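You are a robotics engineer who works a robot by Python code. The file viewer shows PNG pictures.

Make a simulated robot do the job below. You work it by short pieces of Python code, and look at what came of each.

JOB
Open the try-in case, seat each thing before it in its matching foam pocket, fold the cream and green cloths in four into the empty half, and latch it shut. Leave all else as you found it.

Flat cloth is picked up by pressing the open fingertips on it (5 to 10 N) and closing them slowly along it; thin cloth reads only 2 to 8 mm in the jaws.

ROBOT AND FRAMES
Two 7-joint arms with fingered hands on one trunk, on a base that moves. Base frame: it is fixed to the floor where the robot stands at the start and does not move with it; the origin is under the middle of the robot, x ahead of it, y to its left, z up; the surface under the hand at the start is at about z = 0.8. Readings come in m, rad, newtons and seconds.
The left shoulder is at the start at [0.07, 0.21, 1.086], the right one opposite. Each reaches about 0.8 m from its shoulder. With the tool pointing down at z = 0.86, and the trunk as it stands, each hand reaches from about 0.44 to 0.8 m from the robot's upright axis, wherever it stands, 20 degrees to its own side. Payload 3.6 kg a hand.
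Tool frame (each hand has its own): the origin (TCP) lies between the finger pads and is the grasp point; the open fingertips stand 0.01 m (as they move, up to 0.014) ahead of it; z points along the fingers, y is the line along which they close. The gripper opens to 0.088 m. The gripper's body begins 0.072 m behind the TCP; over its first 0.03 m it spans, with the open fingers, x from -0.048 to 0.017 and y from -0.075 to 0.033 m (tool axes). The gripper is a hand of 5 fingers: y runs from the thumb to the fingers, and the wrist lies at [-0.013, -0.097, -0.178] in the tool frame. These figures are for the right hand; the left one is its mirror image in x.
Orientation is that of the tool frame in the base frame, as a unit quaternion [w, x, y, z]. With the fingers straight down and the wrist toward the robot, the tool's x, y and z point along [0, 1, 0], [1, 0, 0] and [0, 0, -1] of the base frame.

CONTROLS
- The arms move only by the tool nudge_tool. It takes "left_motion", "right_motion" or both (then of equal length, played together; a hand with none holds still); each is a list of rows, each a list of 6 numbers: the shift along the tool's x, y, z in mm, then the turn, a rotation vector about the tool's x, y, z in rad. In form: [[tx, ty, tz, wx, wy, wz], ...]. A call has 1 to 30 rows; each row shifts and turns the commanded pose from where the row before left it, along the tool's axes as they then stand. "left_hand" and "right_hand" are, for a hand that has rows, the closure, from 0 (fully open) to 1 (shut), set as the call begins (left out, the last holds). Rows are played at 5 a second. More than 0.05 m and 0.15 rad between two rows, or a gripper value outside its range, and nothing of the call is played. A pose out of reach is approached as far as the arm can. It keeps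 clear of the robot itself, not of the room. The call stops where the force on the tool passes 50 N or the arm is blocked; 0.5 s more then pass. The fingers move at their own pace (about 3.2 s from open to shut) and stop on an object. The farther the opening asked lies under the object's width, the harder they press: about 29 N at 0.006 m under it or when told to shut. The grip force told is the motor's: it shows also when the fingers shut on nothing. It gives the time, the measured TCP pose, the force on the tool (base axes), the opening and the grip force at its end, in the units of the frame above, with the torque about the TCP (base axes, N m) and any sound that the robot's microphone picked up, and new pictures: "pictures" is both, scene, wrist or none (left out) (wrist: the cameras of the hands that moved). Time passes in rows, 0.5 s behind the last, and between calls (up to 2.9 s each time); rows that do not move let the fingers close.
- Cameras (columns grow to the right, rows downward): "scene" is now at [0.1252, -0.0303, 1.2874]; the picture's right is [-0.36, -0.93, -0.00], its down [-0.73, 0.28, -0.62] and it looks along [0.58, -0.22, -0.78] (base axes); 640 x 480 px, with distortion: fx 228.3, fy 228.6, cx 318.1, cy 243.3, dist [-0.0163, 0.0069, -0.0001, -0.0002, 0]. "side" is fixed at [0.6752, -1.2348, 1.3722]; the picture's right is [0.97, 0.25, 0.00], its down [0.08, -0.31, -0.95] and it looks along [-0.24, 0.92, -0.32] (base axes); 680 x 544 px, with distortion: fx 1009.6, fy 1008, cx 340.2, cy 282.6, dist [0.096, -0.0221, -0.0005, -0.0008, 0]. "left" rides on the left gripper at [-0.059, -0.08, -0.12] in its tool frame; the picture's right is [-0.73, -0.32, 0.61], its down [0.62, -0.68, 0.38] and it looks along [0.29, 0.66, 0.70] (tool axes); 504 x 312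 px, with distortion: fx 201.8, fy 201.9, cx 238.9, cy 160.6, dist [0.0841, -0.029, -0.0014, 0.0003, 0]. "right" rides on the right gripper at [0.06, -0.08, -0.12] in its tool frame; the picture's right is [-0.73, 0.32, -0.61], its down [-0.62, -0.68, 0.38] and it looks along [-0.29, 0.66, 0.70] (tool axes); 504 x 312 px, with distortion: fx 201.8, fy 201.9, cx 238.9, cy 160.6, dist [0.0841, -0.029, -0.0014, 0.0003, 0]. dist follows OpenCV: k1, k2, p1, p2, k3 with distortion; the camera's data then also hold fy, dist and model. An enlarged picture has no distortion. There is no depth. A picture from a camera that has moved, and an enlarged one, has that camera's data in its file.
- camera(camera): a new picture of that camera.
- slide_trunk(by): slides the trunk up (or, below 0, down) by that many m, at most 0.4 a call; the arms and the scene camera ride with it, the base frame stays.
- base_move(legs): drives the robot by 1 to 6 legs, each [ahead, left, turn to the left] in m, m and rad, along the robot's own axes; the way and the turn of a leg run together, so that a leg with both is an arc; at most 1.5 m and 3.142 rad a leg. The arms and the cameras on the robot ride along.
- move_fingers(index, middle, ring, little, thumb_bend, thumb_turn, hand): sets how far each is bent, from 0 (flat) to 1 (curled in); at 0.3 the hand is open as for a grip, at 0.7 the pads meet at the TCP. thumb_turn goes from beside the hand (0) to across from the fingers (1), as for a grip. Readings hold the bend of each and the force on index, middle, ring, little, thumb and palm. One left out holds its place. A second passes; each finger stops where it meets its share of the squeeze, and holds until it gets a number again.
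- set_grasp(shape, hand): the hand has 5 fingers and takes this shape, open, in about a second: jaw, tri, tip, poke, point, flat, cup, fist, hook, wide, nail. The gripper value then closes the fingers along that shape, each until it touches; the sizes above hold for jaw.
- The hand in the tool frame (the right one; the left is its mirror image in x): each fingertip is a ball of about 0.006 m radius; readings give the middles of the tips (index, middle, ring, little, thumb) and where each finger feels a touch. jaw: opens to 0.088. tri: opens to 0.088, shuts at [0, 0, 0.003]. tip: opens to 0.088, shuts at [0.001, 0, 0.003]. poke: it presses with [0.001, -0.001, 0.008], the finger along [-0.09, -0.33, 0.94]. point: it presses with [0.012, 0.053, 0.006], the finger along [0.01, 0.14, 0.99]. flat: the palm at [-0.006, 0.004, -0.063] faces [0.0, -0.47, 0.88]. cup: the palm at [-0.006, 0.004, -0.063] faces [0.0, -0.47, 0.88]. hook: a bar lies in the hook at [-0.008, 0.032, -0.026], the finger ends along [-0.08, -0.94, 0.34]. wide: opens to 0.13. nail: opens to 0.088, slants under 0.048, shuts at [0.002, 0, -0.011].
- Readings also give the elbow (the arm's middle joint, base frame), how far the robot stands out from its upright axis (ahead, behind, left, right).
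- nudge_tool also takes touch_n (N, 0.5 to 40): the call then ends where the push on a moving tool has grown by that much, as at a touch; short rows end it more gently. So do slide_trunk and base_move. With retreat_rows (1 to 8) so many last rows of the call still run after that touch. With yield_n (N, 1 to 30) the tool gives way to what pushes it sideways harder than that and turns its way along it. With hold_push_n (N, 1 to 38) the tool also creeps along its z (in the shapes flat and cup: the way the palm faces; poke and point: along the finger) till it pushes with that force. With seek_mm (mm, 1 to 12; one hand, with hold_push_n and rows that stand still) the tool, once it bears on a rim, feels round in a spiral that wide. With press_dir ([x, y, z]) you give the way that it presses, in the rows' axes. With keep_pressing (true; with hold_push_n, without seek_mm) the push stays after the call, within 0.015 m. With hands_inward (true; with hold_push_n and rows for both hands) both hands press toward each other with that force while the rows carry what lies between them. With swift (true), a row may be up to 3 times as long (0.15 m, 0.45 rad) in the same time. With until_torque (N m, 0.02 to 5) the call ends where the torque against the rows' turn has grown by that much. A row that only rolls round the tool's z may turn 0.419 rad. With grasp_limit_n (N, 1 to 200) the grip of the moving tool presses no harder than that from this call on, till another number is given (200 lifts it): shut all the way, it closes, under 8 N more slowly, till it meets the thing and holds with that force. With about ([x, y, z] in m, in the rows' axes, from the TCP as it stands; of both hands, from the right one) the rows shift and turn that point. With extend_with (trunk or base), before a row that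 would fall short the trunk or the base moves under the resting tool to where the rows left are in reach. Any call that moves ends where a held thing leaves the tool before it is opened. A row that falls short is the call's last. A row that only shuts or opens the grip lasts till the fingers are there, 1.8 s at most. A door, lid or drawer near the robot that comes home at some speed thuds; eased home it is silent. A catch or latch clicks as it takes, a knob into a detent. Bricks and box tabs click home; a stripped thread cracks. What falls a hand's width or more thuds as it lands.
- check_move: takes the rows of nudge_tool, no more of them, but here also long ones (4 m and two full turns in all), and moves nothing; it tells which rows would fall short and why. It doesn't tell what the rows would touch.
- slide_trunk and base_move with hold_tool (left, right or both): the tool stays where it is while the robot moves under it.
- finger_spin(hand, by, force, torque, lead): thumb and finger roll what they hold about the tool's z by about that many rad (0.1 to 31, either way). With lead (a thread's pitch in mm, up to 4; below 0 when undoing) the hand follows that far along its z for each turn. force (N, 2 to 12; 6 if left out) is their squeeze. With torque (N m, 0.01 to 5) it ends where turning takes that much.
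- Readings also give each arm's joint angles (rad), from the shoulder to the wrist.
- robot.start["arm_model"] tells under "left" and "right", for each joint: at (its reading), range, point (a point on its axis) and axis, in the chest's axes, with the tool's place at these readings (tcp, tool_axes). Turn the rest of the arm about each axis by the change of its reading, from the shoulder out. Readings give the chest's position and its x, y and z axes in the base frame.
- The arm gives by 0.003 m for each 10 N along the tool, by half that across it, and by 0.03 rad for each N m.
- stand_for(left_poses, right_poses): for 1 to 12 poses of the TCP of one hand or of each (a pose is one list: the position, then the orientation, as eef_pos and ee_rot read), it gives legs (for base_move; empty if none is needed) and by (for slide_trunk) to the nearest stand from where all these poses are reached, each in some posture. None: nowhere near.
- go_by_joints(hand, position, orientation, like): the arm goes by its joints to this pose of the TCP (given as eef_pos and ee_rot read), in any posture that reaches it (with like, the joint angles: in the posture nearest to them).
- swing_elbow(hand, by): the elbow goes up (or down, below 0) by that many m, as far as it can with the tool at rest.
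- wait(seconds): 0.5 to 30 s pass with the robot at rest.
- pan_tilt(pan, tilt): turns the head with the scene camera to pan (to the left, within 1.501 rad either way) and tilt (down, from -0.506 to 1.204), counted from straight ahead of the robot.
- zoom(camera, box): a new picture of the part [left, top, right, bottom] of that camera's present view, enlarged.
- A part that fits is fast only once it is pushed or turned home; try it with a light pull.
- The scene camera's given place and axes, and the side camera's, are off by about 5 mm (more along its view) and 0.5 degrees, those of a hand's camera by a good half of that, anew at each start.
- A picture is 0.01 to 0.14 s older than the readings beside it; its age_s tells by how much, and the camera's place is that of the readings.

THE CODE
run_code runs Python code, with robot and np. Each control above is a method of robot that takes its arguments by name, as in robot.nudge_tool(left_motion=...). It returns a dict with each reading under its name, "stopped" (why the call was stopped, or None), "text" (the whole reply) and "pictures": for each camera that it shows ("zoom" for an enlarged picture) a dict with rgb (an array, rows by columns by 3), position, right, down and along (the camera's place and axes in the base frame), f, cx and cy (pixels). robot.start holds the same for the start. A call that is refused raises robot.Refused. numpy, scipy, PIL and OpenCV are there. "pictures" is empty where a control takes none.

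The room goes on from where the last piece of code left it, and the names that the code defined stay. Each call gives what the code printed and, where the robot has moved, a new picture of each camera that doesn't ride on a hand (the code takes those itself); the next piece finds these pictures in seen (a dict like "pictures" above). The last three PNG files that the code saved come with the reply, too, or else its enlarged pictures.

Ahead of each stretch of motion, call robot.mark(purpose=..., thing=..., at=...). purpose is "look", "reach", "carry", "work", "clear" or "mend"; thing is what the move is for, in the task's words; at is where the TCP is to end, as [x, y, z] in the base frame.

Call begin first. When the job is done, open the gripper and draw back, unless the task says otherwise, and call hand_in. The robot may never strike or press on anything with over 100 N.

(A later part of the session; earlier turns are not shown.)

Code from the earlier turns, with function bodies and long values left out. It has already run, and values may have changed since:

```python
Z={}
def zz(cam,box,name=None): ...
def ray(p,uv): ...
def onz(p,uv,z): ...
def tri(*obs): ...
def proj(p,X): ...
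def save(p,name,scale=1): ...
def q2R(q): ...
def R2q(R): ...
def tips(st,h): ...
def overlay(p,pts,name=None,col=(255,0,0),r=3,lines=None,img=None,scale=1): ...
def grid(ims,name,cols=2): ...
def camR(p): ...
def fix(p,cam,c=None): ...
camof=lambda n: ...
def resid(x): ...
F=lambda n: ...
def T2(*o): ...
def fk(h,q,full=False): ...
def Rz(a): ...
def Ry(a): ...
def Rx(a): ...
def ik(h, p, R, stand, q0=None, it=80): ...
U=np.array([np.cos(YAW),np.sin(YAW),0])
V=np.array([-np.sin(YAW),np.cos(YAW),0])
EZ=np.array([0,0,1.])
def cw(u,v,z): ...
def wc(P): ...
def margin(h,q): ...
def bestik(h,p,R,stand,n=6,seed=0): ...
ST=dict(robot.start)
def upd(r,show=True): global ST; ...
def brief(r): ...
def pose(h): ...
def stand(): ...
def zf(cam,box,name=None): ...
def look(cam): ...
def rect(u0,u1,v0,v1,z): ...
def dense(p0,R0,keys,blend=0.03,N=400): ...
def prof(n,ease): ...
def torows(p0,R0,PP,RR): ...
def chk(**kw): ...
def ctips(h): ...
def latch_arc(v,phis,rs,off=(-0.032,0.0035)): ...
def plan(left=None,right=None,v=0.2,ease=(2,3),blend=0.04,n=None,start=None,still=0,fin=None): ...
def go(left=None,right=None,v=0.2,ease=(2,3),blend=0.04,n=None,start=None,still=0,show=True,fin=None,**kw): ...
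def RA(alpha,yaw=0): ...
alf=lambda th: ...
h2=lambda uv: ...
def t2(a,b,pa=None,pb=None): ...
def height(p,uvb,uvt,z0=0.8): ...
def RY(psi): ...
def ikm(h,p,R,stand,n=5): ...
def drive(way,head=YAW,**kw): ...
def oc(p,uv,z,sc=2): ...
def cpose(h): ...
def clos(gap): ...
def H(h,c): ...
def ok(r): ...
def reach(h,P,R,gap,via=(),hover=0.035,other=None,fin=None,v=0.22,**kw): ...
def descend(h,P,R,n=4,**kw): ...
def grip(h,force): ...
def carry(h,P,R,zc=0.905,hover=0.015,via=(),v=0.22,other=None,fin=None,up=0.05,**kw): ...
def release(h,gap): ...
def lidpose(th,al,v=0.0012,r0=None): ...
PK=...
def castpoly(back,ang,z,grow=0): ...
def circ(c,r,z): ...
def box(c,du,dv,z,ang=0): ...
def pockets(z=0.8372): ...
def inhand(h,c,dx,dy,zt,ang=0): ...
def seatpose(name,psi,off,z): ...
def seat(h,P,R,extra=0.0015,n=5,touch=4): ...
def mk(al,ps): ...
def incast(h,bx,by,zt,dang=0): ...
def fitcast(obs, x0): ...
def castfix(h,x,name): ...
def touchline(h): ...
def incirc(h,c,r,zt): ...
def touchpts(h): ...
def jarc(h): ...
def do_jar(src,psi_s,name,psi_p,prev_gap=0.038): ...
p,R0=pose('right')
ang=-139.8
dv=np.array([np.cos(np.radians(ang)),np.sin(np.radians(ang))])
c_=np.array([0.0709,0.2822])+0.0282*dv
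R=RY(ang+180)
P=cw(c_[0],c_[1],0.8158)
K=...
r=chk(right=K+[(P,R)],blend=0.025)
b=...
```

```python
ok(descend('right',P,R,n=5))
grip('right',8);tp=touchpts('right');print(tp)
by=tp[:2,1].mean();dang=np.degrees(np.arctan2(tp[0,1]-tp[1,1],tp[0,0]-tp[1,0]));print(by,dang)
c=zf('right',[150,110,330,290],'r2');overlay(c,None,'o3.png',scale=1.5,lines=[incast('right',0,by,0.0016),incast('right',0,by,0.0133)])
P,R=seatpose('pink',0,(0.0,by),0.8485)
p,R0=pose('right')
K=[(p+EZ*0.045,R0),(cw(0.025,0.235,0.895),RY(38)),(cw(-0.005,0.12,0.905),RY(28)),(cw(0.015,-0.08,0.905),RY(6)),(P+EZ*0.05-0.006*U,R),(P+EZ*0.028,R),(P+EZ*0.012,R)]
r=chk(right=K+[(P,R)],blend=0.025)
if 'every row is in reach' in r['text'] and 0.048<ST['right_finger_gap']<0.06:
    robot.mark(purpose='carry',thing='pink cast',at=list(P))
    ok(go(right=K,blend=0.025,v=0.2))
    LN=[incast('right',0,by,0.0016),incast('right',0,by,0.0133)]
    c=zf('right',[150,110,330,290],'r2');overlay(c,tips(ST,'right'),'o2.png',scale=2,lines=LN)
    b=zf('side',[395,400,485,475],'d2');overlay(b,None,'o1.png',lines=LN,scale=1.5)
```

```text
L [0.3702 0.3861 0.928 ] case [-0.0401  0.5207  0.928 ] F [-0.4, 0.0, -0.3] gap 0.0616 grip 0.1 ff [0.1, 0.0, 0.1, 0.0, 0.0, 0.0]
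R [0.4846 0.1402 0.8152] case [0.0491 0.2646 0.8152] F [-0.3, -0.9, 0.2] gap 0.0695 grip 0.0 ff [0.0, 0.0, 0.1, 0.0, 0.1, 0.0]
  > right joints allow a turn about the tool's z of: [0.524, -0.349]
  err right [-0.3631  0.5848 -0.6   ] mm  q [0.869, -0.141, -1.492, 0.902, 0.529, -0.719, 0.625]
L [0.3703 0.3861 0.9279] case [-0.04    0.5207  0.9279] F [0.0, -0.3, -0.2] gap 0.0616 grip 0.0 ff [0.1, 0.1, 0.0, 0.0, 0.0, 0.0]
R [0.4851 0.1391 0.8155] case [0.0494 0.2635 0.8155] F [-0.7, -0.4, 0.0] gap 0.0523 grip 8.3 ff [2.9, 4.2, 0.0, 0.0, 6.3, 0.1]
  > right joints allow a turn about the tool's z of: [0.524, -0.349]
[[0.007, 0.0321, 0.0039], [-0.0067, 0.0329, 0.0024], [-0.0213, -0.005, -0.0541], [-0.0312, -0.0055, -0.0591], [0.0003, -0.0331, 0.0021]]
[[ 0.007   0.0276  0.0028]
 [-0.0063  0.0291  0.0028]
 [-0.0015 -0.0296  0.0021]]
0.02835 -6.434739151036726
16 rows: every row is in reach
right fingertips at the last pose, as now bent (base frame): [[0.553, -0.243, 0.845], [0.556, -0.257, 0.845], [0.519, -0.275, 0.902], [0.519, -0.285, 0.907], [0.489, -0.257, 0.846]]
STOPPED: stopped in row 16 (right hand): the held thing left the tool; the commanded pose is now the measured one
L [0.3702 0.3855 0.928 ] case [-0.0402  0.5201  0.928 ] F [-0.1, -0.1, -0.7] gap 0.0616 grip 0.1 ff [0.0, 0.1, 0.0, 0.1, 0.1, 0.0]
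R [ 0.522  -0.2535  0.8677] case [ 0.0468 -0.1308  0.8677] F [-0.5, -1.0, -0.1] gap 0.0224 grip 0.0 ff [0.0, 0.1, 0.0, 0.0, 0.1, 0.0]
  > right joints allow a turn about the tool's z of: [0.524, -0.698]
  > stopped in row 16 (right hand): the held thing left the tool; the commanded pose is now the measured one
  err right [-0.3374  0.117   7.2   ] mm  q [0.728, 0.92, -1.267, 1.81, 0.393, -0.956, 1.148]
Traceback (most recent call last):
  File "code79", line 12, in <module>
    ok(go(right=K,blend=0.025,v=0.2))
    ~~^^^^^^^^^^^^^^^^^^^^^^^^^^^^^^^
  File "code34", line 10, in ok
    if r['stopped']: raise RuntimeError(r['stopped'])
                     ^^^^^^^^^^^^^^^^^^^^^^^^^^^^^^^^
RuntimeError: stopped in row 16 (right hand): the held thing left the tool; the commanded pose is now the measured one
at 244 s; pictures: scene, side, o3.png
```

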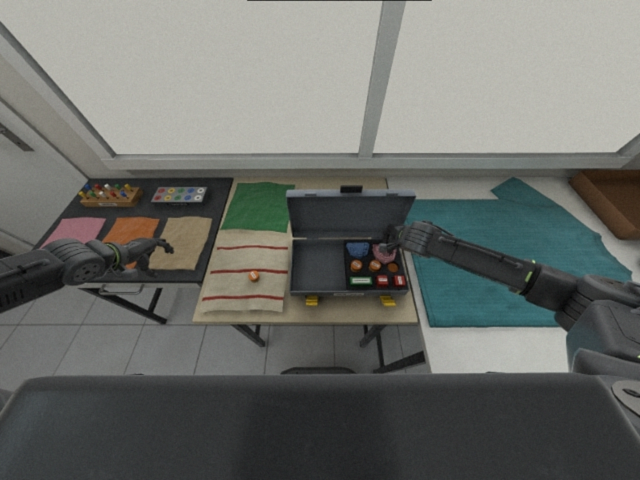

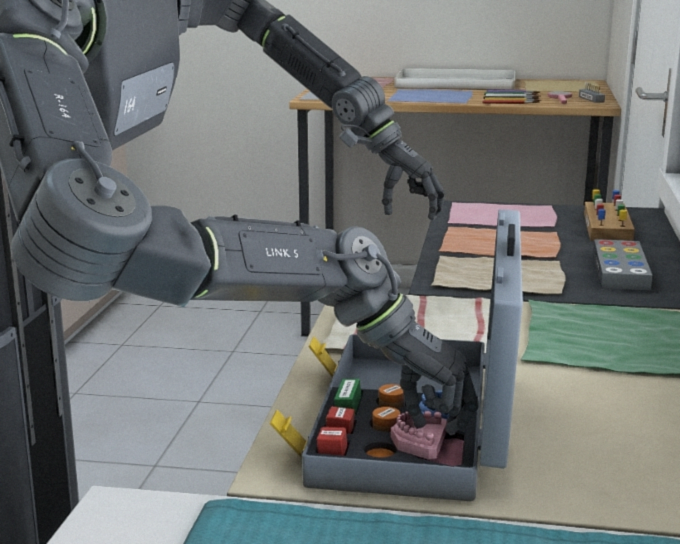

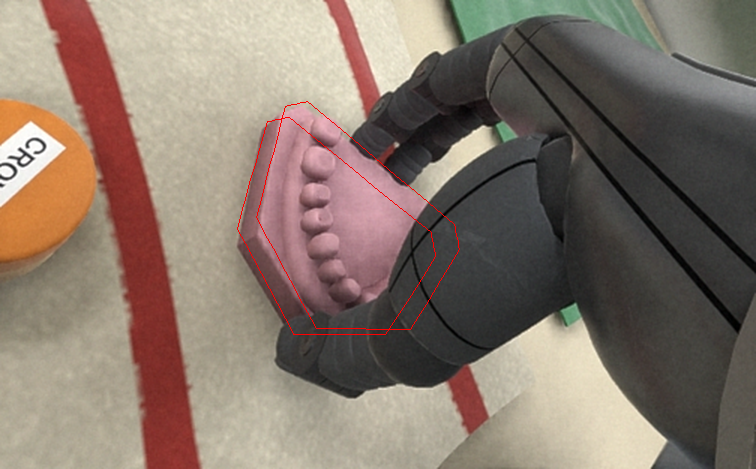

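```python
print(ST['text'][-600:]);print(ctips('right'))
c=zf('right',[130,110,330,300],'r2');overlay(c,None,'o2.png',scale=2)
b=zf('side',[370,385,480,475],'d2');overlay(b,None,'o1.png',scale=1.5)
a=zf('scene',[358,230,412,280],'s2');overlay(a,None,'o3.png',scale=1.5)
```

```text
0.0518], [0.0008, -0.0176, 0.0028]]
right_joint angles: [0.728, 0.92, -1.267, 1.81, 0.393, -0.956, 1.148]
right_elbow: [0.251, -0.496, 1.135]
right joints allow a turn about the tool's z of: [0.524, -0.698]
trunk travel left (down, up): [-0.82, 0.12]
robot x, y, heading: [-0.0052, -0.083, 0.104]
stands out: [0.56, 0.27, 0.58, 0.51]
chest position: [-0.0035, -0.0805, 1.2841]
chest axes: [[0.9951, 0.0986, -0.002], [-0.0986, 0.9951, -0.0007], [0.0019, 0.0009, 1.0]]
head pan, tilt: [0.0, 0.998]
stopped in row 16 (right hand): the held thing left the tool; the commanded pose is now the measured one
[[ 0.0657 -0.1236  0.864 ]
 [ 0.066  -0.1375  0.864 ]
 [ 0.0406 -0.1512  0.9141]
 [ 0.0397 -0.1607  0.9193]
 [ 0.0292 -0.1301  0.8649]]
at 245 s; pictures: o2.png, o1.png, o3.png
```

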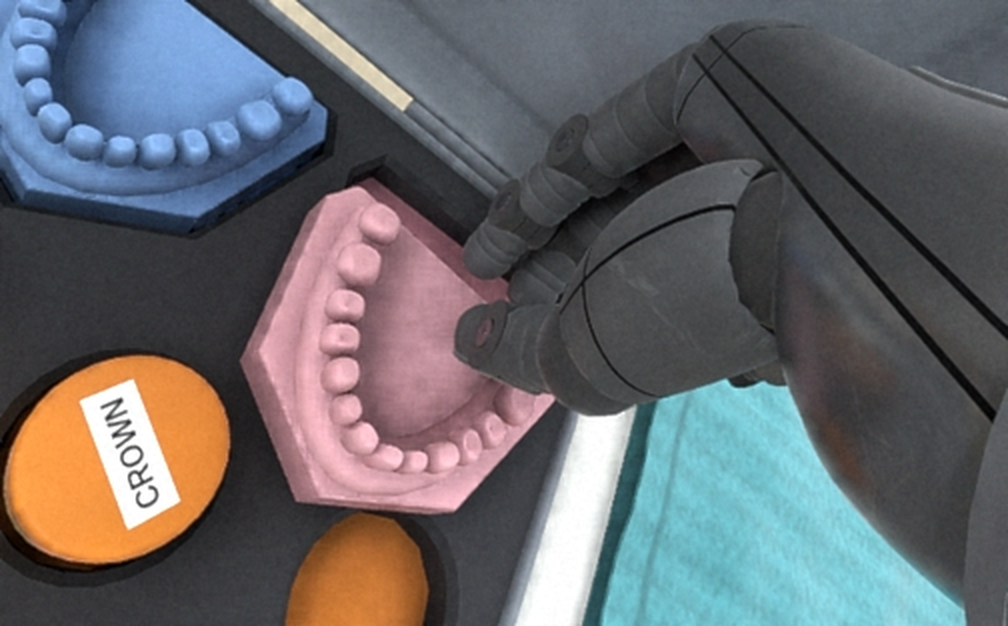

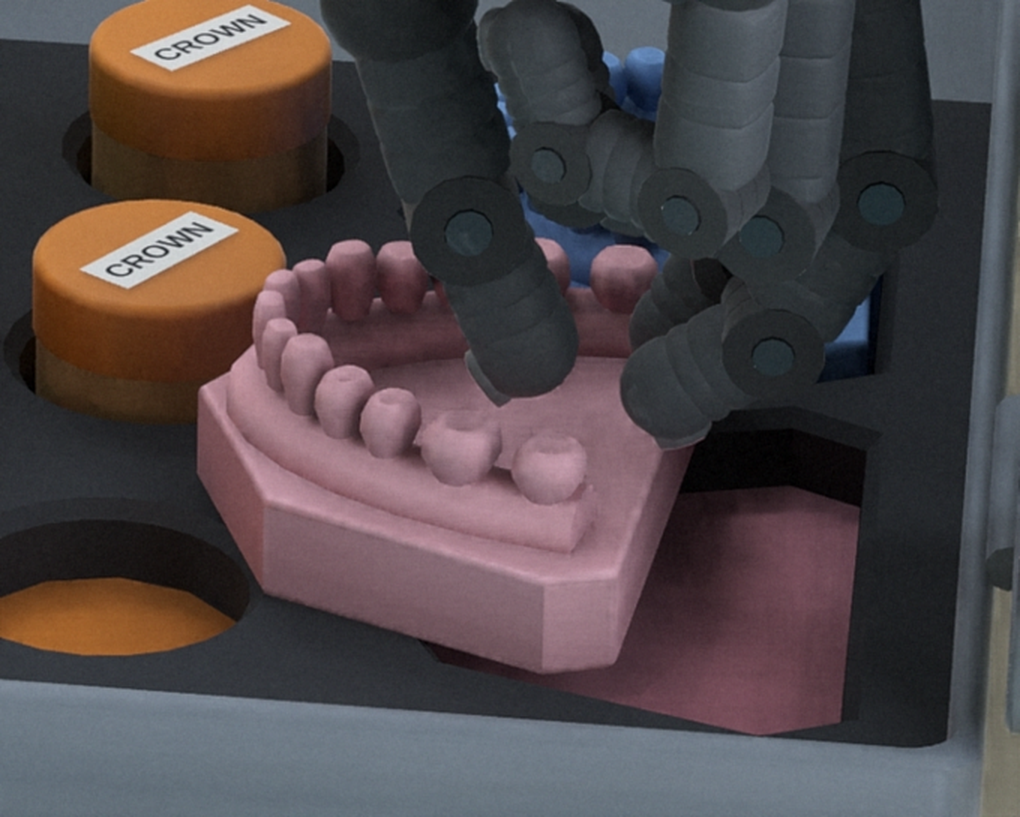

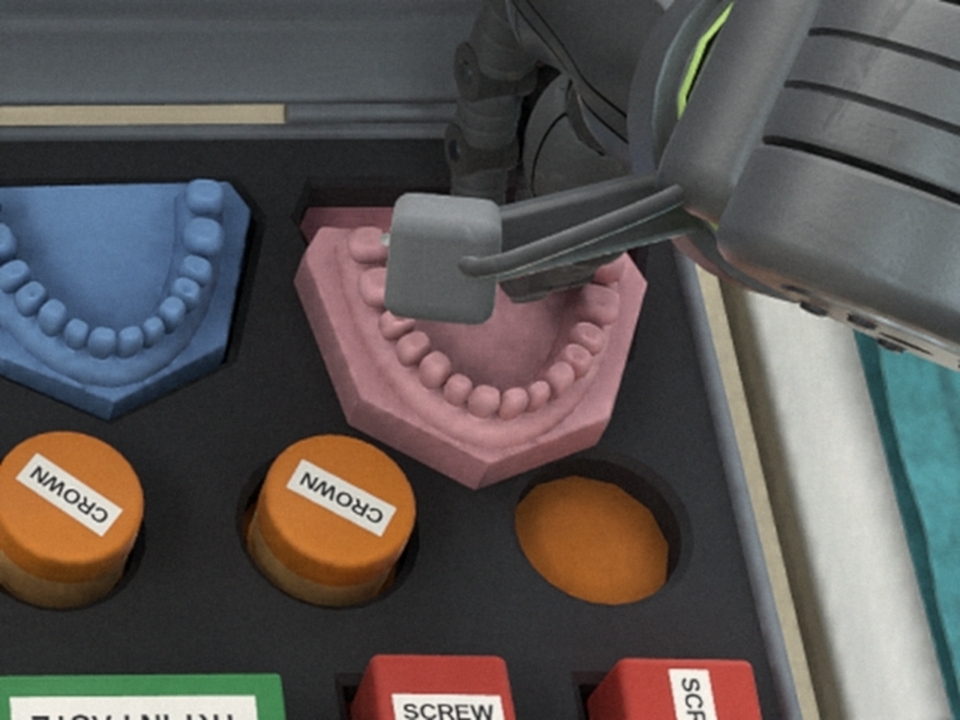

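```python
d2,r2,s2=Z['d2'],Z['r2'],Z['s2']
x=fitcast([(d2,1.5,'apex_R_t',(199,389)),(d2,1.5,'apex_R_b',(197,472)),(d2,1.5,'side_R_t',(267,500)),(d2,1.5,'side_R_b',(264,592)),(d2,1.5,'cham_R_t',(543,584)),(d2,1.5,'cham_R_b',(543,673)),
 (d2,1.5,'back_R_t',(617,575)),(d2,1.5,'back_R_b',(615,664)),
 (s2,1.5,'apex_R_t',(487,460)),(s2,1.5,'apex_R_b',(476,489)),(s2,1.5,'side_L_t',(356,400)),(s2,1.5,'side_R_t',(611,418)),(s2,1.5,'cham_L_t',(300,262)),(s2,1.5,'back_L_t',(319,227)),(s2,1.5,'cham_R_t',(648,284)),
 (r2,2,'side_L_t',(261,353)),(r2,2,'apex_R_t',(314,497)),(r2,2,'side_R_t',(458,511))],[0.055,-0.125,0.839,174])
print('jar1',t2((70*4/3,494*4/3),(211*4/3,37*4/3),s2,d2),'jar2',t2((342*4/3,498*4/3),(160*4/3,249*4/3),s2,d2))
```

```text
[  0.0532  -0.1252   0.8388 174.0721   0.0161  -0.0137  -0.       0.0006  -0.001    0.0008   0.0005] [-0.1  0.1 -0.2  0.9 -0.8  0.7 -0.7 -0.2 -0.  -0.1 -0.9 -0.   0.1 -0.3 -0.4 -0.2 -0.1  1.4 -0.7  0.  -0.  -0.6 -0.6 -0.4 -0.4 -1.7  0.1  1.5 -1.2
 -0.6  0.1 -0.8  3.2 -0.1  1.1 -0.1  0.3 -0.3 -0.   0.8 -1.2  1.   0.6]
jar1 (array([-0.0122, -0.0275,  0.8556]), [0.0002, 0.0002]) jar2 (array([-0.0124, -0.086 ,  0.8533]), [0.0003, 0.0003])
at 245 s; pictures: none, as the robot has not moved
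```

```python
ang=x[3];dv=np.array([np.cos(np.radians(ang)),np.sin(np.radians(ang))]);c_=x[:2]+0.0284*dv
R=RY(ang-180);P=cw(c_[0],c_[1],0.8503)
robot.mark(purpose='mend',thing='pink cast',at=list(P))
p,R0=pose('right')
ok(go(right=[(p+EZ*0.012,R0)],n=2,ease=(0,0),right_hand=clos(0.022)))
ok(go(right=[(P+EZ*0.03,R)],n=6,ease=(1,2),right_hand=clos(0.068)))
print(ctips('right'))
ok(descend('right',P,R,n=4))
print(ctips('right'))
grip('right',10);tp=touchpts('right');print(tp)
c=zf('right',[150,110,330,290],'r2');overlay(c,None,'o2.png',scale=2)
b=zf('side',[370,385,480,475],'d2');overlay(b,None,'o1.png',scale=1.5,lines=[castpoly(x[:2],x[3],0.8505)])
```

```text
L [0.3701 0.3855 0.9281] case [-0.0403  0.5202  0.9281] F [-0.3, -0.2, -0.6] gap 0.0616 grip 0.0 ff [0.0, 0.0, 0.0, 0.0, 0.0, 0.0]
R [ 0.5224 -0.2529  0.8793] case [ 0.0473 -0.1303  0.8793] F [-0.5, -0.8, -0.5] gap 0.019 grip 0.1 ff [0.0, 0.1, 0.0, 0.0, 0.0, 0.0]
  > right joints allow a turn about the tool's z of: [0.524, -0.698]
  err right [ 0.4  0.6 -0.4] mm  q [0.742, 0.932, -1.258, 1.838, 0.414, -0.983, 1.14]
L [0.3702 0.3855 0.9281] case [-0.0402  0.5201  0.9281] F [-0.1, -0.1, -0.5] gap 0.0616 grip 0.0 ff [0.0, 0.1, 0.0, 0.0, 0.1, 0.1]
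R [ 0.4996 -0.247   0.8805] case [ 0.0252 -0.1221  0.8805] F [0.0, -0.6, -0.2] gap 0.0664 grip 0.0 ff [0.0, 0.1, 0.1, 0.1, 0.0, 0.0]
  > right joints allow a turn about the tool's z of: [0.349, -0.873]
  err right [0.1881 0.1784 0.2   ] mm  q [0.688, 0.927, -1.239, 1.929, 0.326, -1.117, 1.283]
[[ 0.0657 -0.1195  0.8776]
 [ 0.0649 -0.1334  0.8773]
 [ 0.0175 -0.1429  0.9272]
 [ 0.0151 -0.151   0.9322]
 [-0.0156 -0.1186  0.8781]]
L [0.3701 0.3855 0.9281] case [-0.0403  0.5202  0.9281] F [-0.2, 0.0, -0.7] gap 0.0616 grip 0.0 ff [0.0, 0.0, 0.1, 0.0, 0.1, 0.0]
R [ 0.4988 -0.2475  0.8498] case [ 0.0243 -0.1226  0.8498] F [-0.1, -0.5, 0.3] gap 0.0664 grip 0.1 ff [0.0, 0.0, 0.1, 0.0, 0.1, 0.0]
  > right joints allow a turn about the tool's z of: [0.349, -0.873]
  err right [-0.6119 -0.3216 -0.5   ] mm  q [0.642, 0.887, -1.25, 1.848, 0.267, -1.065, 1.306]
[[ 0.0648 -0.1202  0.8468]
 [ 0.0639 -0.1341  0.8466]
 [ 0.0166 -0.1432  0.8965]
 [ 0.0141 -0.1513  0.9015]
 [-0.0164 -0.1187  0.8475]]
L [0.3701 0.3855 0.928 ] case [-0.0403  0.5202  0.928 ] F [0.0, -0.2, -0.5] gap 0.0616 grip 0.1 ff [0.0, 0.0, 0.0, 0.0, 0.1, 0.1]
R [ 0.4989 -0.2475  0.8497] case [ 0.0244 -0.1226  0.8497] F [-0.3, -0.4, 0.3] gap 0.0521 grip 10.1 ff [4.7, 4.2, 0.0, 0.0, 8.0, 0.0]
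  > right joints allow a turn about the tool's z of: [0.349, -0.873]
[[0.0072, 0.0314, 0.0033], [-0.0069, 0.0329, 0.0028], [-0.0213, -0.0055, -0.0516], [-0.0299, -0.0067, -0.0561], [-0.0006, -0.0333, 0.0031]]
[[ 0.0077  0.0286  0.0024]
 [-0.0068  0.0291  0.0029]
 [-0.0018 -0.0291  0.003 ]]
at 251 s; pictures: scene, side, o2.png, o1.png
```

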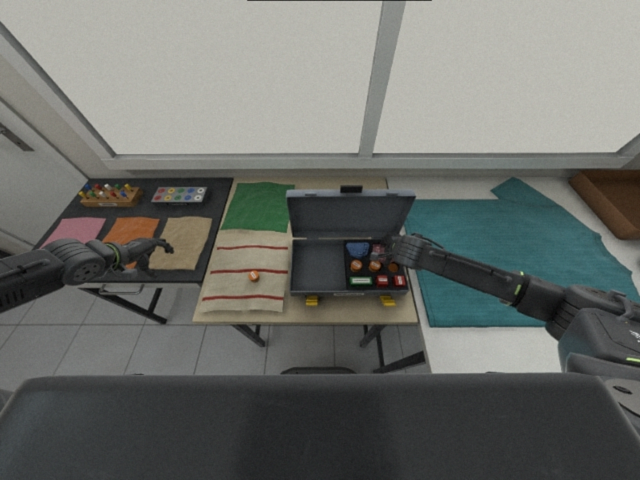

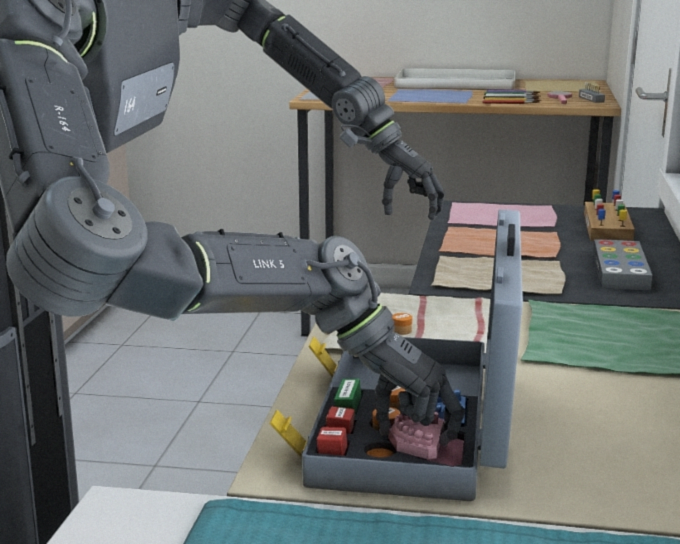

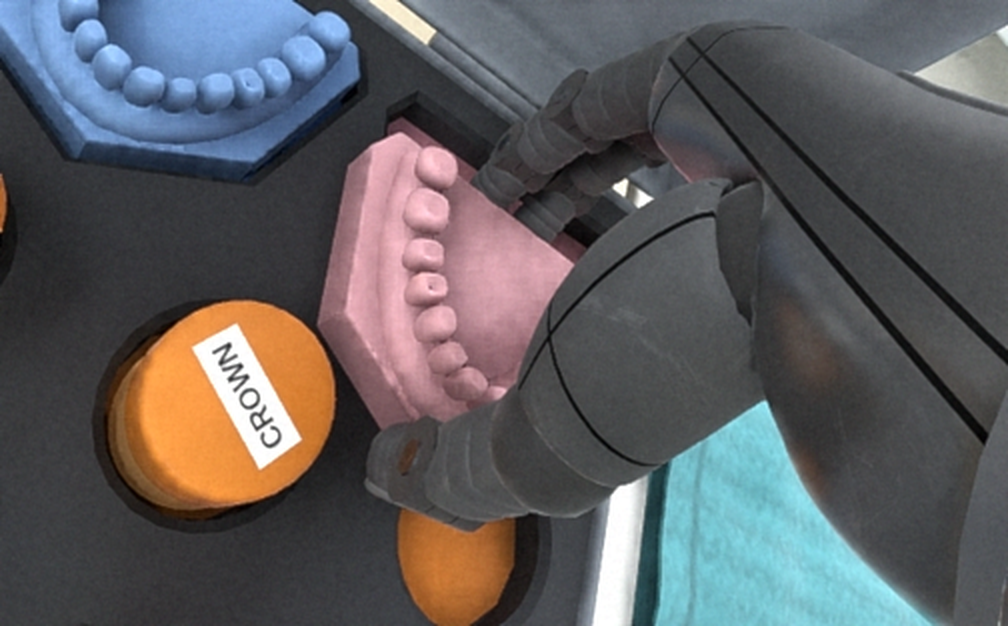

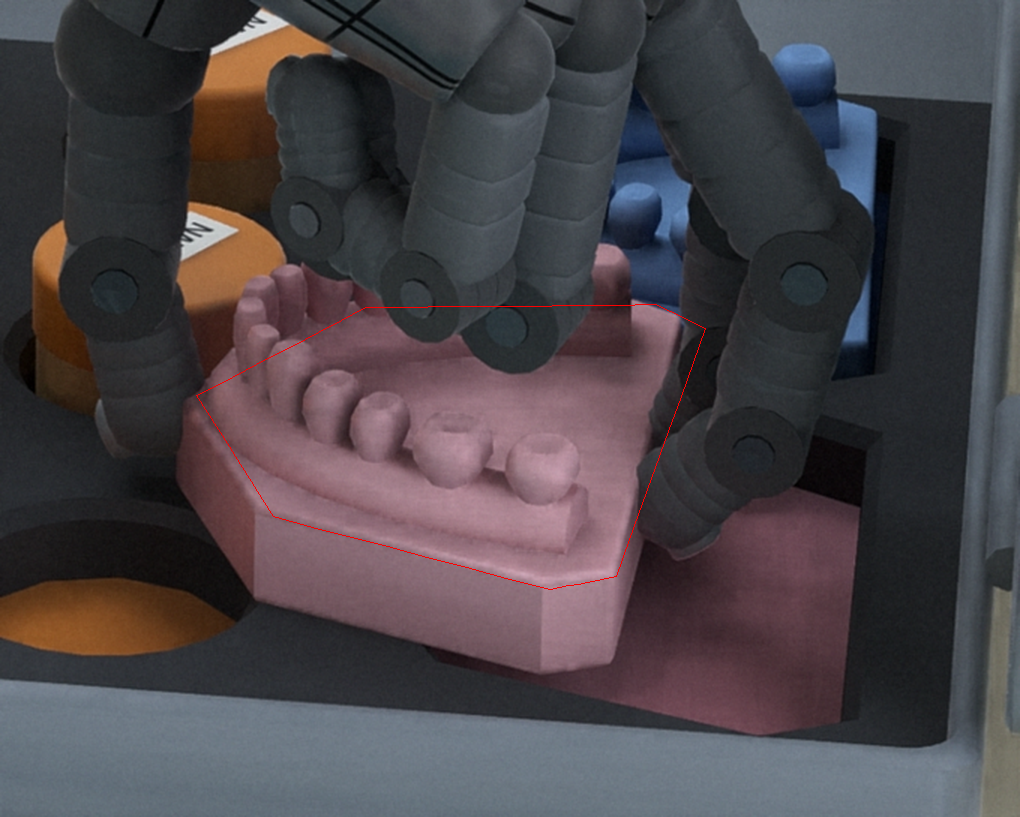

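```python
d2,r2=Z['d2'],Z['r2']
x=fitcast([(d2,1.5,'apex_R_b',(178,478)),(d2,1.5,'side_R_t',(257,507)),(d2,1.5,'side_R_b',(254,598)),(d2,1.5,'cham_R_t',(541,584)),(d2,1.5,'cham_R_b',(541,673)),
 (d2,1.5,'back_R_t',(614,573)),(d2,1.5,'back_R_b',(611,662)),(d2,1.5,'back_L_t',(681,319)),
 (r2,2,'side_L_t',(345,311)),(r2,2,'side_L_b',(318,322)),(r2,2,'cham_L_t',(370,149)),(r2,2,'back_L_t',(399,131))],[0.052,-0.125,0.839,176])
Pn,Rn=castfix('right',x,'pink');p,R0=pose('right')
P=Pn.copy();P[2]=0.8475
robot.mark(purpose='carry',thing='pink cast',at=list(P))
ok(go(right=[(p+EZ*0.004,R0),(Pn+EZ*0.004,Rn)],n=5,ease=(1,2),blend=0.003))
b=zf('side',[385,390,485,475],'d2');overlay(b,None,'o1.png',scale=1.5,lines=[castpoly(PK['pink'],180,0.8545)])
c=zf('right',[150,110,330,290],'r2');overlay(c,None,'o2.png',scale=2,lines=[castpoly(PK['pink'],180,0.8545)])
```

```text
[  0.0512  -0.1235   0.8386 177.0068   0.0015  -0.0187  -0.0001   0.0005  -0.0008   0.0003   0.0006] [-0.1  0.1  0.1  0.6  0.1 -0.3  0.5 -0.2 -0.5 -0.3  0.3  0.2 -0.1  0.  -0.6  0.1 -0.3 -0.9 -0.4  0.4  0.5 -0.7  0.4  0.7  0.  -0.4 -0.2  0.6 -1.
  0.4  0.8]
L [0.3702 0.3855 0.9281] case [-0.0402  0.5201  0.9281] F [0.0, -0.4, -0.3] gap 0.0616 grip 0.1 ff [0.1, 0.0, 0.1, 0.0, 0.0, 0.0]
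R [ 0.5242 -0.2543  0.854 ] case [ 0.0489 -0.1319  0.854 ] F [-1.2, -0.5, -1.2] gap 0.0519 grip 9.4 ff [4.5, 4.2, 0.0, 0.0, 8.0, 0.1]
  > right joints allow a turn about the tool's z of: [0.524, -0.698]
  err right [ 0.1907 -0.348   0.3   ] mm  q [0.691, 0.88, -1.244, 1.766, 0.351, -0.988, 1.192]
at 253 s; pictures: scene, side, o1.png, o2.png
```

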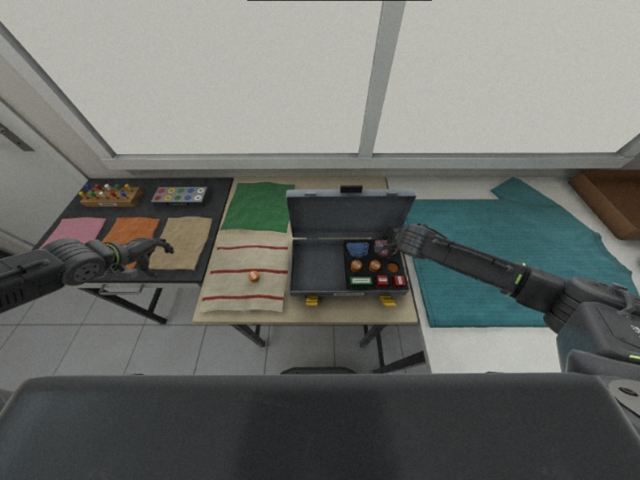

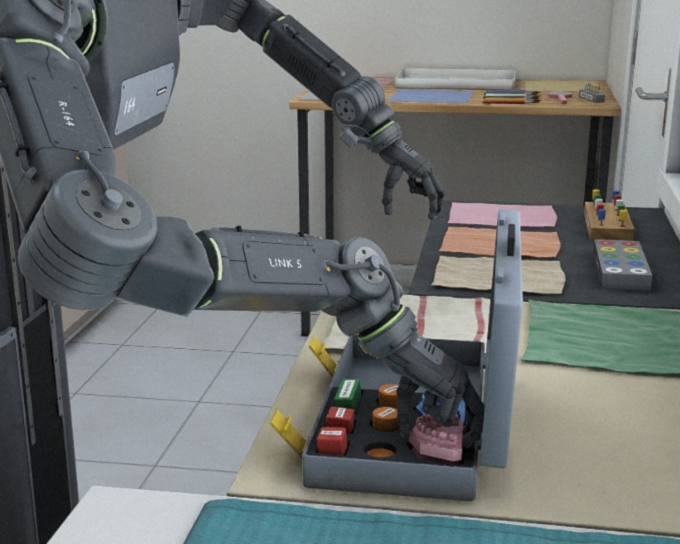

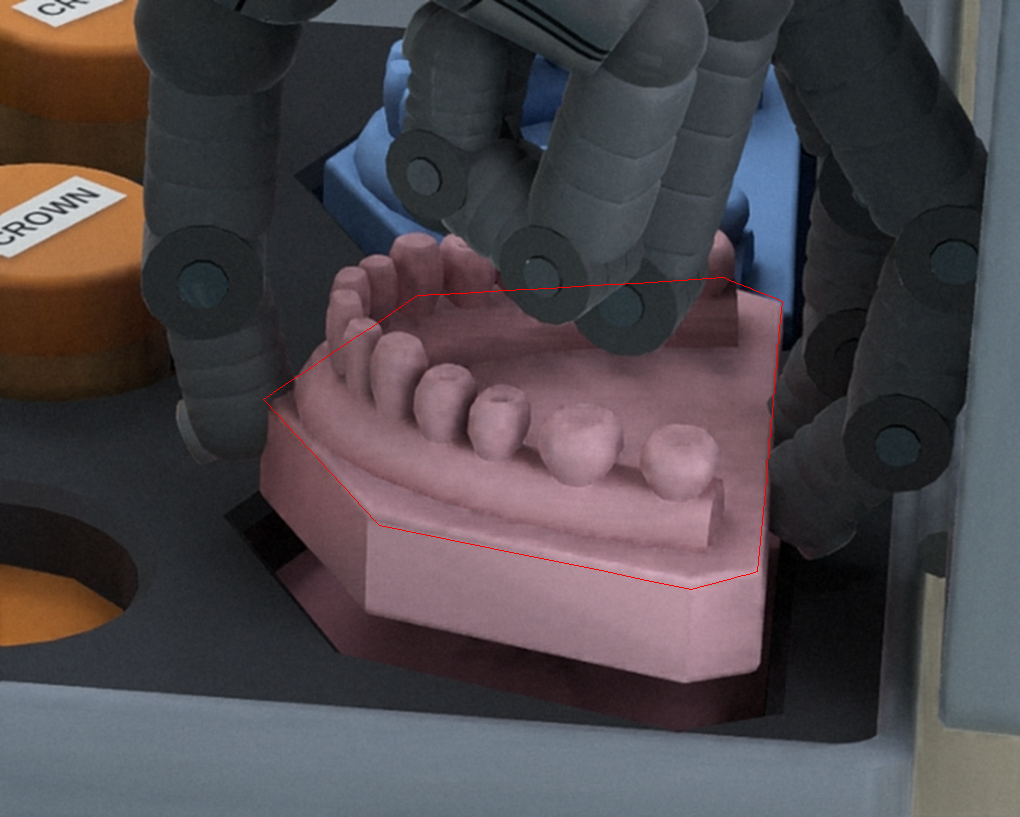

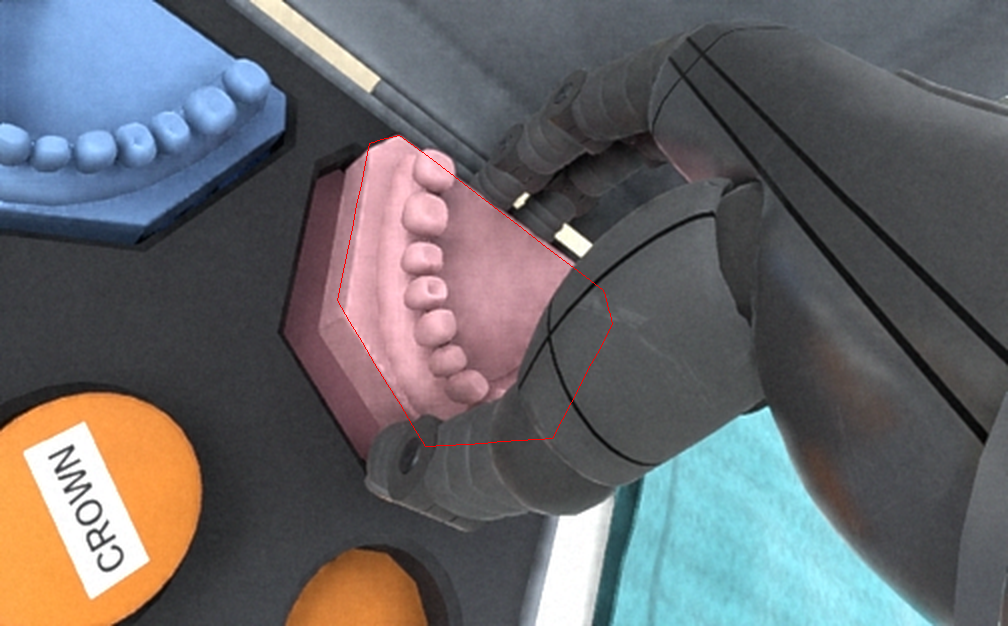

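```python
r=go(right=[(P,Rn)],n=3,ease=(0,1),touch_n=5)
r=upd(robot.nudge_tool(right_motion=[[0]*6,[0,0,-1,0,0,0],[0,0,-1,0,0,0]],right_hand=clos(0.063)))
print(ctips('right'))
b=zf('side',[385,390,485,475],'d2');i1=overlay(b,None,lines=[castpoly(PK['pink'],180,0.8487)])
p,R0=pose('right');ft=ctips('right')[:2].mean(0)
Pp=p+(0.053-ft[0])*U+(PK['pink'][1]-ft[1])*V
robot.mark(purpose='work',thing='pink cast (press it home)',at=list(Pp))
ok(go(right=[(p+EZ*0.015-0.003*U,R0),(Pp+EZ*0.018,R0)],n=5,blend=0.008,ease=(1,1)))
print(ctips('right'))
Pd=Pp.copy();Pd[2]=0.8435
r=go(right=[(Pd,R0)],n=6,ease=(0,0),touch_n=12)
print(ctips('right'))
b=zf('side',[385,390,485,475],'d2');i2=overlay(b,None,lines=[castpoly(PK['pink'],180,0.8405)])
grid([i1,i2],'o1.png')
c=zf('right',[130,80,330,290],'r2');save(c,'o2.png',1.5)
```

```text
L [0.3702 0.3855 0.9281] case [-0.0402  0.5201  0.9281] F [0.0, 0.0, -0.4] gap 0.0616 grip 0.0 ff [0.1, 0.0, 0.1, 0.0, 0.1, 0.1]
R [ 0.5235 -0.2536  0.8474] case [ 0.0483 -0.1311  0.8474] F [0.2, -0.2, -0.7] gap 0.0519 grip 9.6 ff [4.8, 4.4, 0.0, 0.0, 8.1, 0.0]
  > right joints allow a turn about the tool's z of: [0.524, -0.698]
  err right [-0.5093  0.352  -0.1   ] mm  q [0.679, 0.874, -1.246, 1.752, 0.328, -0.965, 1.196]
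L [0.3701 0.3855 0.928 ] case [-0.0403  0.5202  0.928 ] F [-0.2, 0.4, -0.9] gap 0.0616 grip 0.0 ff [0.0, 0.1, 0.0, 0.0, 0.0, 0.0]
R [ 0.5235 -0.2536  0.849 ] case [ 0.0483 -0.1311  0.849 ] F [-0.2, -0.6, -1.0] gap 0.0641 grip 0.0 ff [0.0, 0.1, 0.0, 0.1, 0.0, 0.0]
  > right joints allow a turn about the tool's z of: [0.524, -0.698]
[[ 0.0859 -0.1248  0.8449]
 [ 0.0852 -0.1399  0.8459]
 [ 0.0413 -0.1514  0.8967]
 [ 0.0399 -0.1624  0.9022]
 [ 0.0105 -0.1292  0.8458]]
L [0.3702 0.3855 0.9281] case [-0.0402  0.5201  0.9281] F [0.1, 0.1, -0.5] gap 0.0616 grip 0.2 ff [0.0, 0.0, 0.1, 0.0, 0.0, 0.0]
R [ 0.4917 -0.2553  0.8676] case [ 0.0165 -0.1296  0.8676] F [0.2, -0.3, -0.2] gap 0.0641 grip 0.0 ff [0.0, 0.0, 0.0, 0.0, 0.0, 0.0]
  > right joints allow a turn about the tool's z of: [0.524, -0.698]
  err right [0.7261 0.176  0.6   ] mm  q [0.66, 0.956, -1.255, 1.922, 0.302, -1.04, 1.26]
[[ 0.0541 -0.1234  0.8635]
 [ 0.0534 -0.1384  0.8645]
 [ 0.0094 -0.1503  0.9142]
 [ 0.0074 -0.1604  0.9201]
 [-0.0213 -0.1277  0.8644]]
L [0.3691 0.386  0.9282] case [-0.0412  0.5208  0.9282] F [-0.1, -0.1, -0.5] gap 0.0616 grip 0.0 ff [0.0, 0.1, 0.0, 0.1, 0.0, 0.0]
R [ 0.4914 -0.2544  0.8487] case [ 0.0163 -0.1287  0.8487] F [-0.6, -0.6, 10.7] gap 0.0639 grip 0.1 ff [0.6, 10.1, 0.1, 0.0, 0.0, 0.0]
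  > right joints allow a turn about the tool's z of: [0.524, -0.698]
  err right [0.4261 1.076  5.2   ] mm  q [0.625, 0.929, -1.258, 1.868, 0.244, -0.997, 1.278]
[[ 0.053  -0.123   0.8468]
 [ 0.0533 -0.1375  0.8461]
 [ 0.0086 -0.1493  0.8952]
 [ 0.0065 -0.1594  0.9011]
 [-0.0215 -0.1269  0.845 ]]
at 259 s; pictures: scene, side, o1.png, o2.png
```

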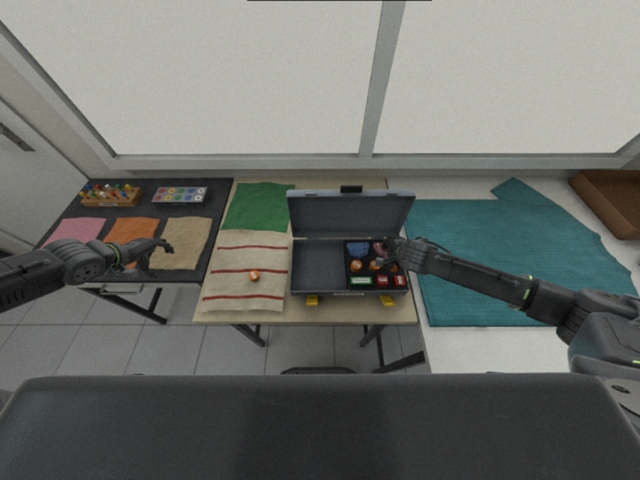

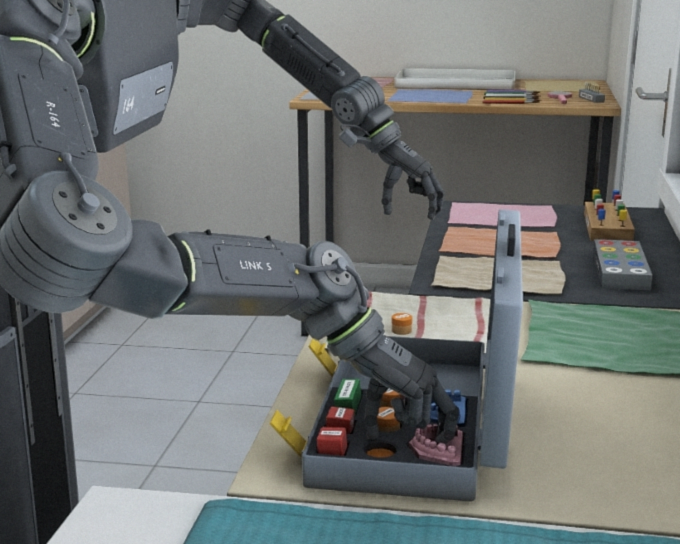

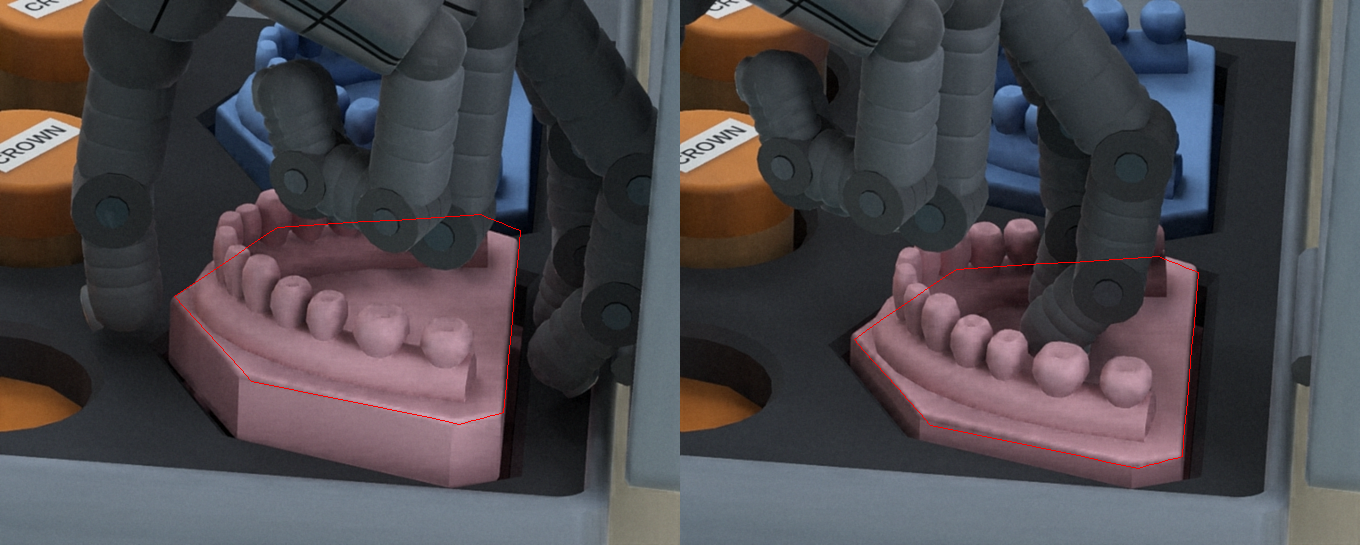

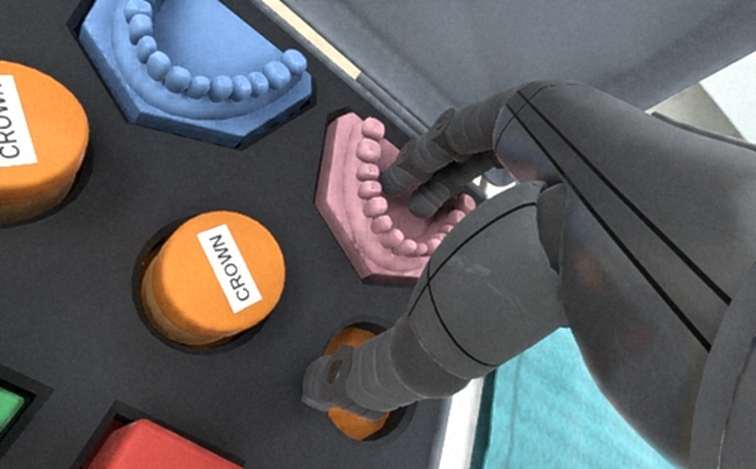

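```python
def seat(h,P,R,extra=0.0065,n=6,touch=9):
    r=go(**{h:[(P+EZ*0.0105,R),(P-EZ*extra,R)]},n=n,ease=(0,1),blend=0.002,touch_n=touch)
    print('height over seat (mm)',(pose(h)[0][2]-P[2])*1000);return r
def do_jar(src,psi_s,name,psi_p):
    p,R0=cpose('right');c=wc(p)
    R=RY(psi_s);P=cw(src[0],src[1],0.8238)
    K=[(p+EZ*0.042,R0),(cw(c[0]-0.015,c[1]+0.03,0.90),R0),(cw(src[0]-0.002,src[1]-0.03,0.895),R),(P+EZ*0.05,R),(P+EZ*0.035,R)]
    t=robot.check_move(**plan(right=K+[(P,R)],blend=0.025))['text']
    if 'every row' not in t: print(t);return
    robot.mark(purpose='reach',thing='crown jar on the cloth',at=list(P))
    ok(go(right=K,blend=0.025,v=0.22))
    ok(go(right=[(P,R)],n=5,ease=(2,2),right_hand=clos(0.046)))
    grip('right',7);jc=jarc('right');print('jc',jc)
    if not(0.018<ST['right_finger_gap']<0.033): print('odd grip');return
    P,R=seatpose(name,psi_p,jc[:2],0.8518);p,R0=pose('right')
    K=[(p+EZ*0.05,R0),(cw(src[0],src[1]-0.035,0.905),R0),(P+EZ*0.055+0.025*V-0.005*U,R),(P+EZ*0.033,R),(P+EZ*0.016,R)]
    t=robot.check_move(**plan(right=K+[(P,R)],blend=0.025))['text']
    if 'every row' not in t: print(t);return
    robot.mark(purpose='carry',thing='crown jar',at=list(P))
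    ok(go(right=K,blend=0.025,v=0.22))
    jc=jarc('right');print('jc',jc)
    P,R=seatpose(name,psi_p,jc[:2],0.8518)
    r=seat('right',P,R)
    b=zf('side',[335,405,425,485],'d2');overlay(b,None,'o1.png',lines=[circ(PK[name],0.0155,0.8533)],scale=1.3)
    c=zf('right',[170,110,350,290],'r2');save(c,'o2.png',1.5)
do_jar((-0.0312,0.2939),50,'or3',-12)
```

```text
L [0.3702 0.386  0.9281] case [-0.0401  0.5206  0.9281] F [-0.1, -0.4, -0.8] gap 0.0616 grip 0.1 ff [0.1, 0.1, 0.0, 0.0, 0.0, 0.0]
R [0.403  0.161  0.8584] case [-0.03    0.2935  0.8584] F [-0.1, -0.8, -0.1] gap 0.0641 grip 0.0 ff [0.1, 0.1, 0.1, 0.1, 0.0, 0.0]
  > right joints allow a turn about the tool's z of: [0.873, -1.222]
  err right [ 1.1883 -0.2954 -0.4   ] mm  q [0.874, -0.063, -1.541, 1.297, 0.506, -0.915, 0.672]
L [0.3702 0.3861 0.928 ] case [-0.0401  0.5207  0.928 ] F [-0.2, -0.7, -0.3] gap 0.0616 grip 0.0 ff [0.0, 0.0, 0.0, 0.0, 0.1, 0.0]
R [0.402  0.1612 0.8243] case [-0.031   0.2938  0.8243] F [0.2, -0.2, -0.2] gap 0.0462 grip 0.1 ff [0.1, 0.1, 0.1, 0.0, 0.0, 0.1]
  > right joints allow a turn about the tool's z of: [0.524, -1.047]
  err right [ 0.1883 -0.0954  0.5   ] mm  q [0.824, -0.091, -1.562, 1.189, 0.459, -0.824, 0.654]
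L [0.3702 0.386  0.928 ] case [-0.0401  0.5206  0.928 ] F [-0.3, -0.6, -0.4] gap 0.0616 grip 0.1 ff [0.1, 0.0, 0.0, 0.0, 0.0, 0.0]
R [0.4019 0.1613 0.8243] case [-0.0311  0.2939  0.8243] F [-0.1, -0.2, -0.4] gap 0.0254 grip 7.2 ff [3.3, 3.2, 0.1, 0.0, 6.1, 0.0]
  > right joints allow a turn about the tool's z of: [0.524, -1.047]
[[0.0078, 0.0182, 0.0032], [-0.0077, 0.018, 0.0033], [-0.0215, -0.0055, -0.0513], [-0.0303, -0.0057, -0.0553], [0.0005, -0.0198, 0.0016]]
jc [-0.     -0.0002  0.0153]
L [0.3702 0.3854 0.9281] case [-0.0402  0.52    0.9281] F [-0.2, -0.2, 0.2] gap 0.0616 grip 0.2 ff [0.0, 0.0, 0.0, 0.0, 0.0, 0.1]
R [ 0.4643 -0.274   0.8674] case [-0.0126 -0.1455  0.8674] F [0.1, -0.7, 0.3] gap 0.0254 grip 7.0 ff [3.2, 3.5, 0.0, 0.0, 6.3, 0.0]
  > right joints allow a turn about the tool's z of: [0.349, -0.873]
  err right [-0.245  -0.4961 -0.4   ] mm  q [0.59, 1.005, -1.237, 2.018, 0.23, -1.162, 1.436]
jc [ 0.0004 -0.0006  0.0155]
STOPPED: stopped in row 6 (right hand): the force on the tool changed by as much as was asked; the commanded pose now lies on the row's line, as far along as the tool got
L [0.3701 0.3856 0.928 ] case [-0.0403  0.5203  0.928 ] F [0.1, 0.1, -0.1] gap 0.0616 grip 0.0 ff [0.1, 0.0, 0.1, 0.0, 0.0, 0.0]
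R [ 0.4656 -0.2733  0.8507] case [-0.0113 -0.1449  0.8507] F [0.8, -0.2, 2.8] gap 0.026 grip 7.3 ff [4.0, 3.7, 0.0, 0.0, 6.6, 0.0]
  > right joints allow a turn about the tool's z of: [0.349, -0.873]
  > stopped in row 6 (right hand): the force on the tool changed by as much as was asked; the commanded pose now lies on the row's line, as far along as the tool got
  err right [0.6078 0.6744 5.4   ] mm  q [0.567, 0.979, -1.241, 1.967, 0.197, -1.127, 1.445]
height over seat (mm) -1.0999999999999899
at 271 s; pictures: scene, side, o1.png, o2.png
```

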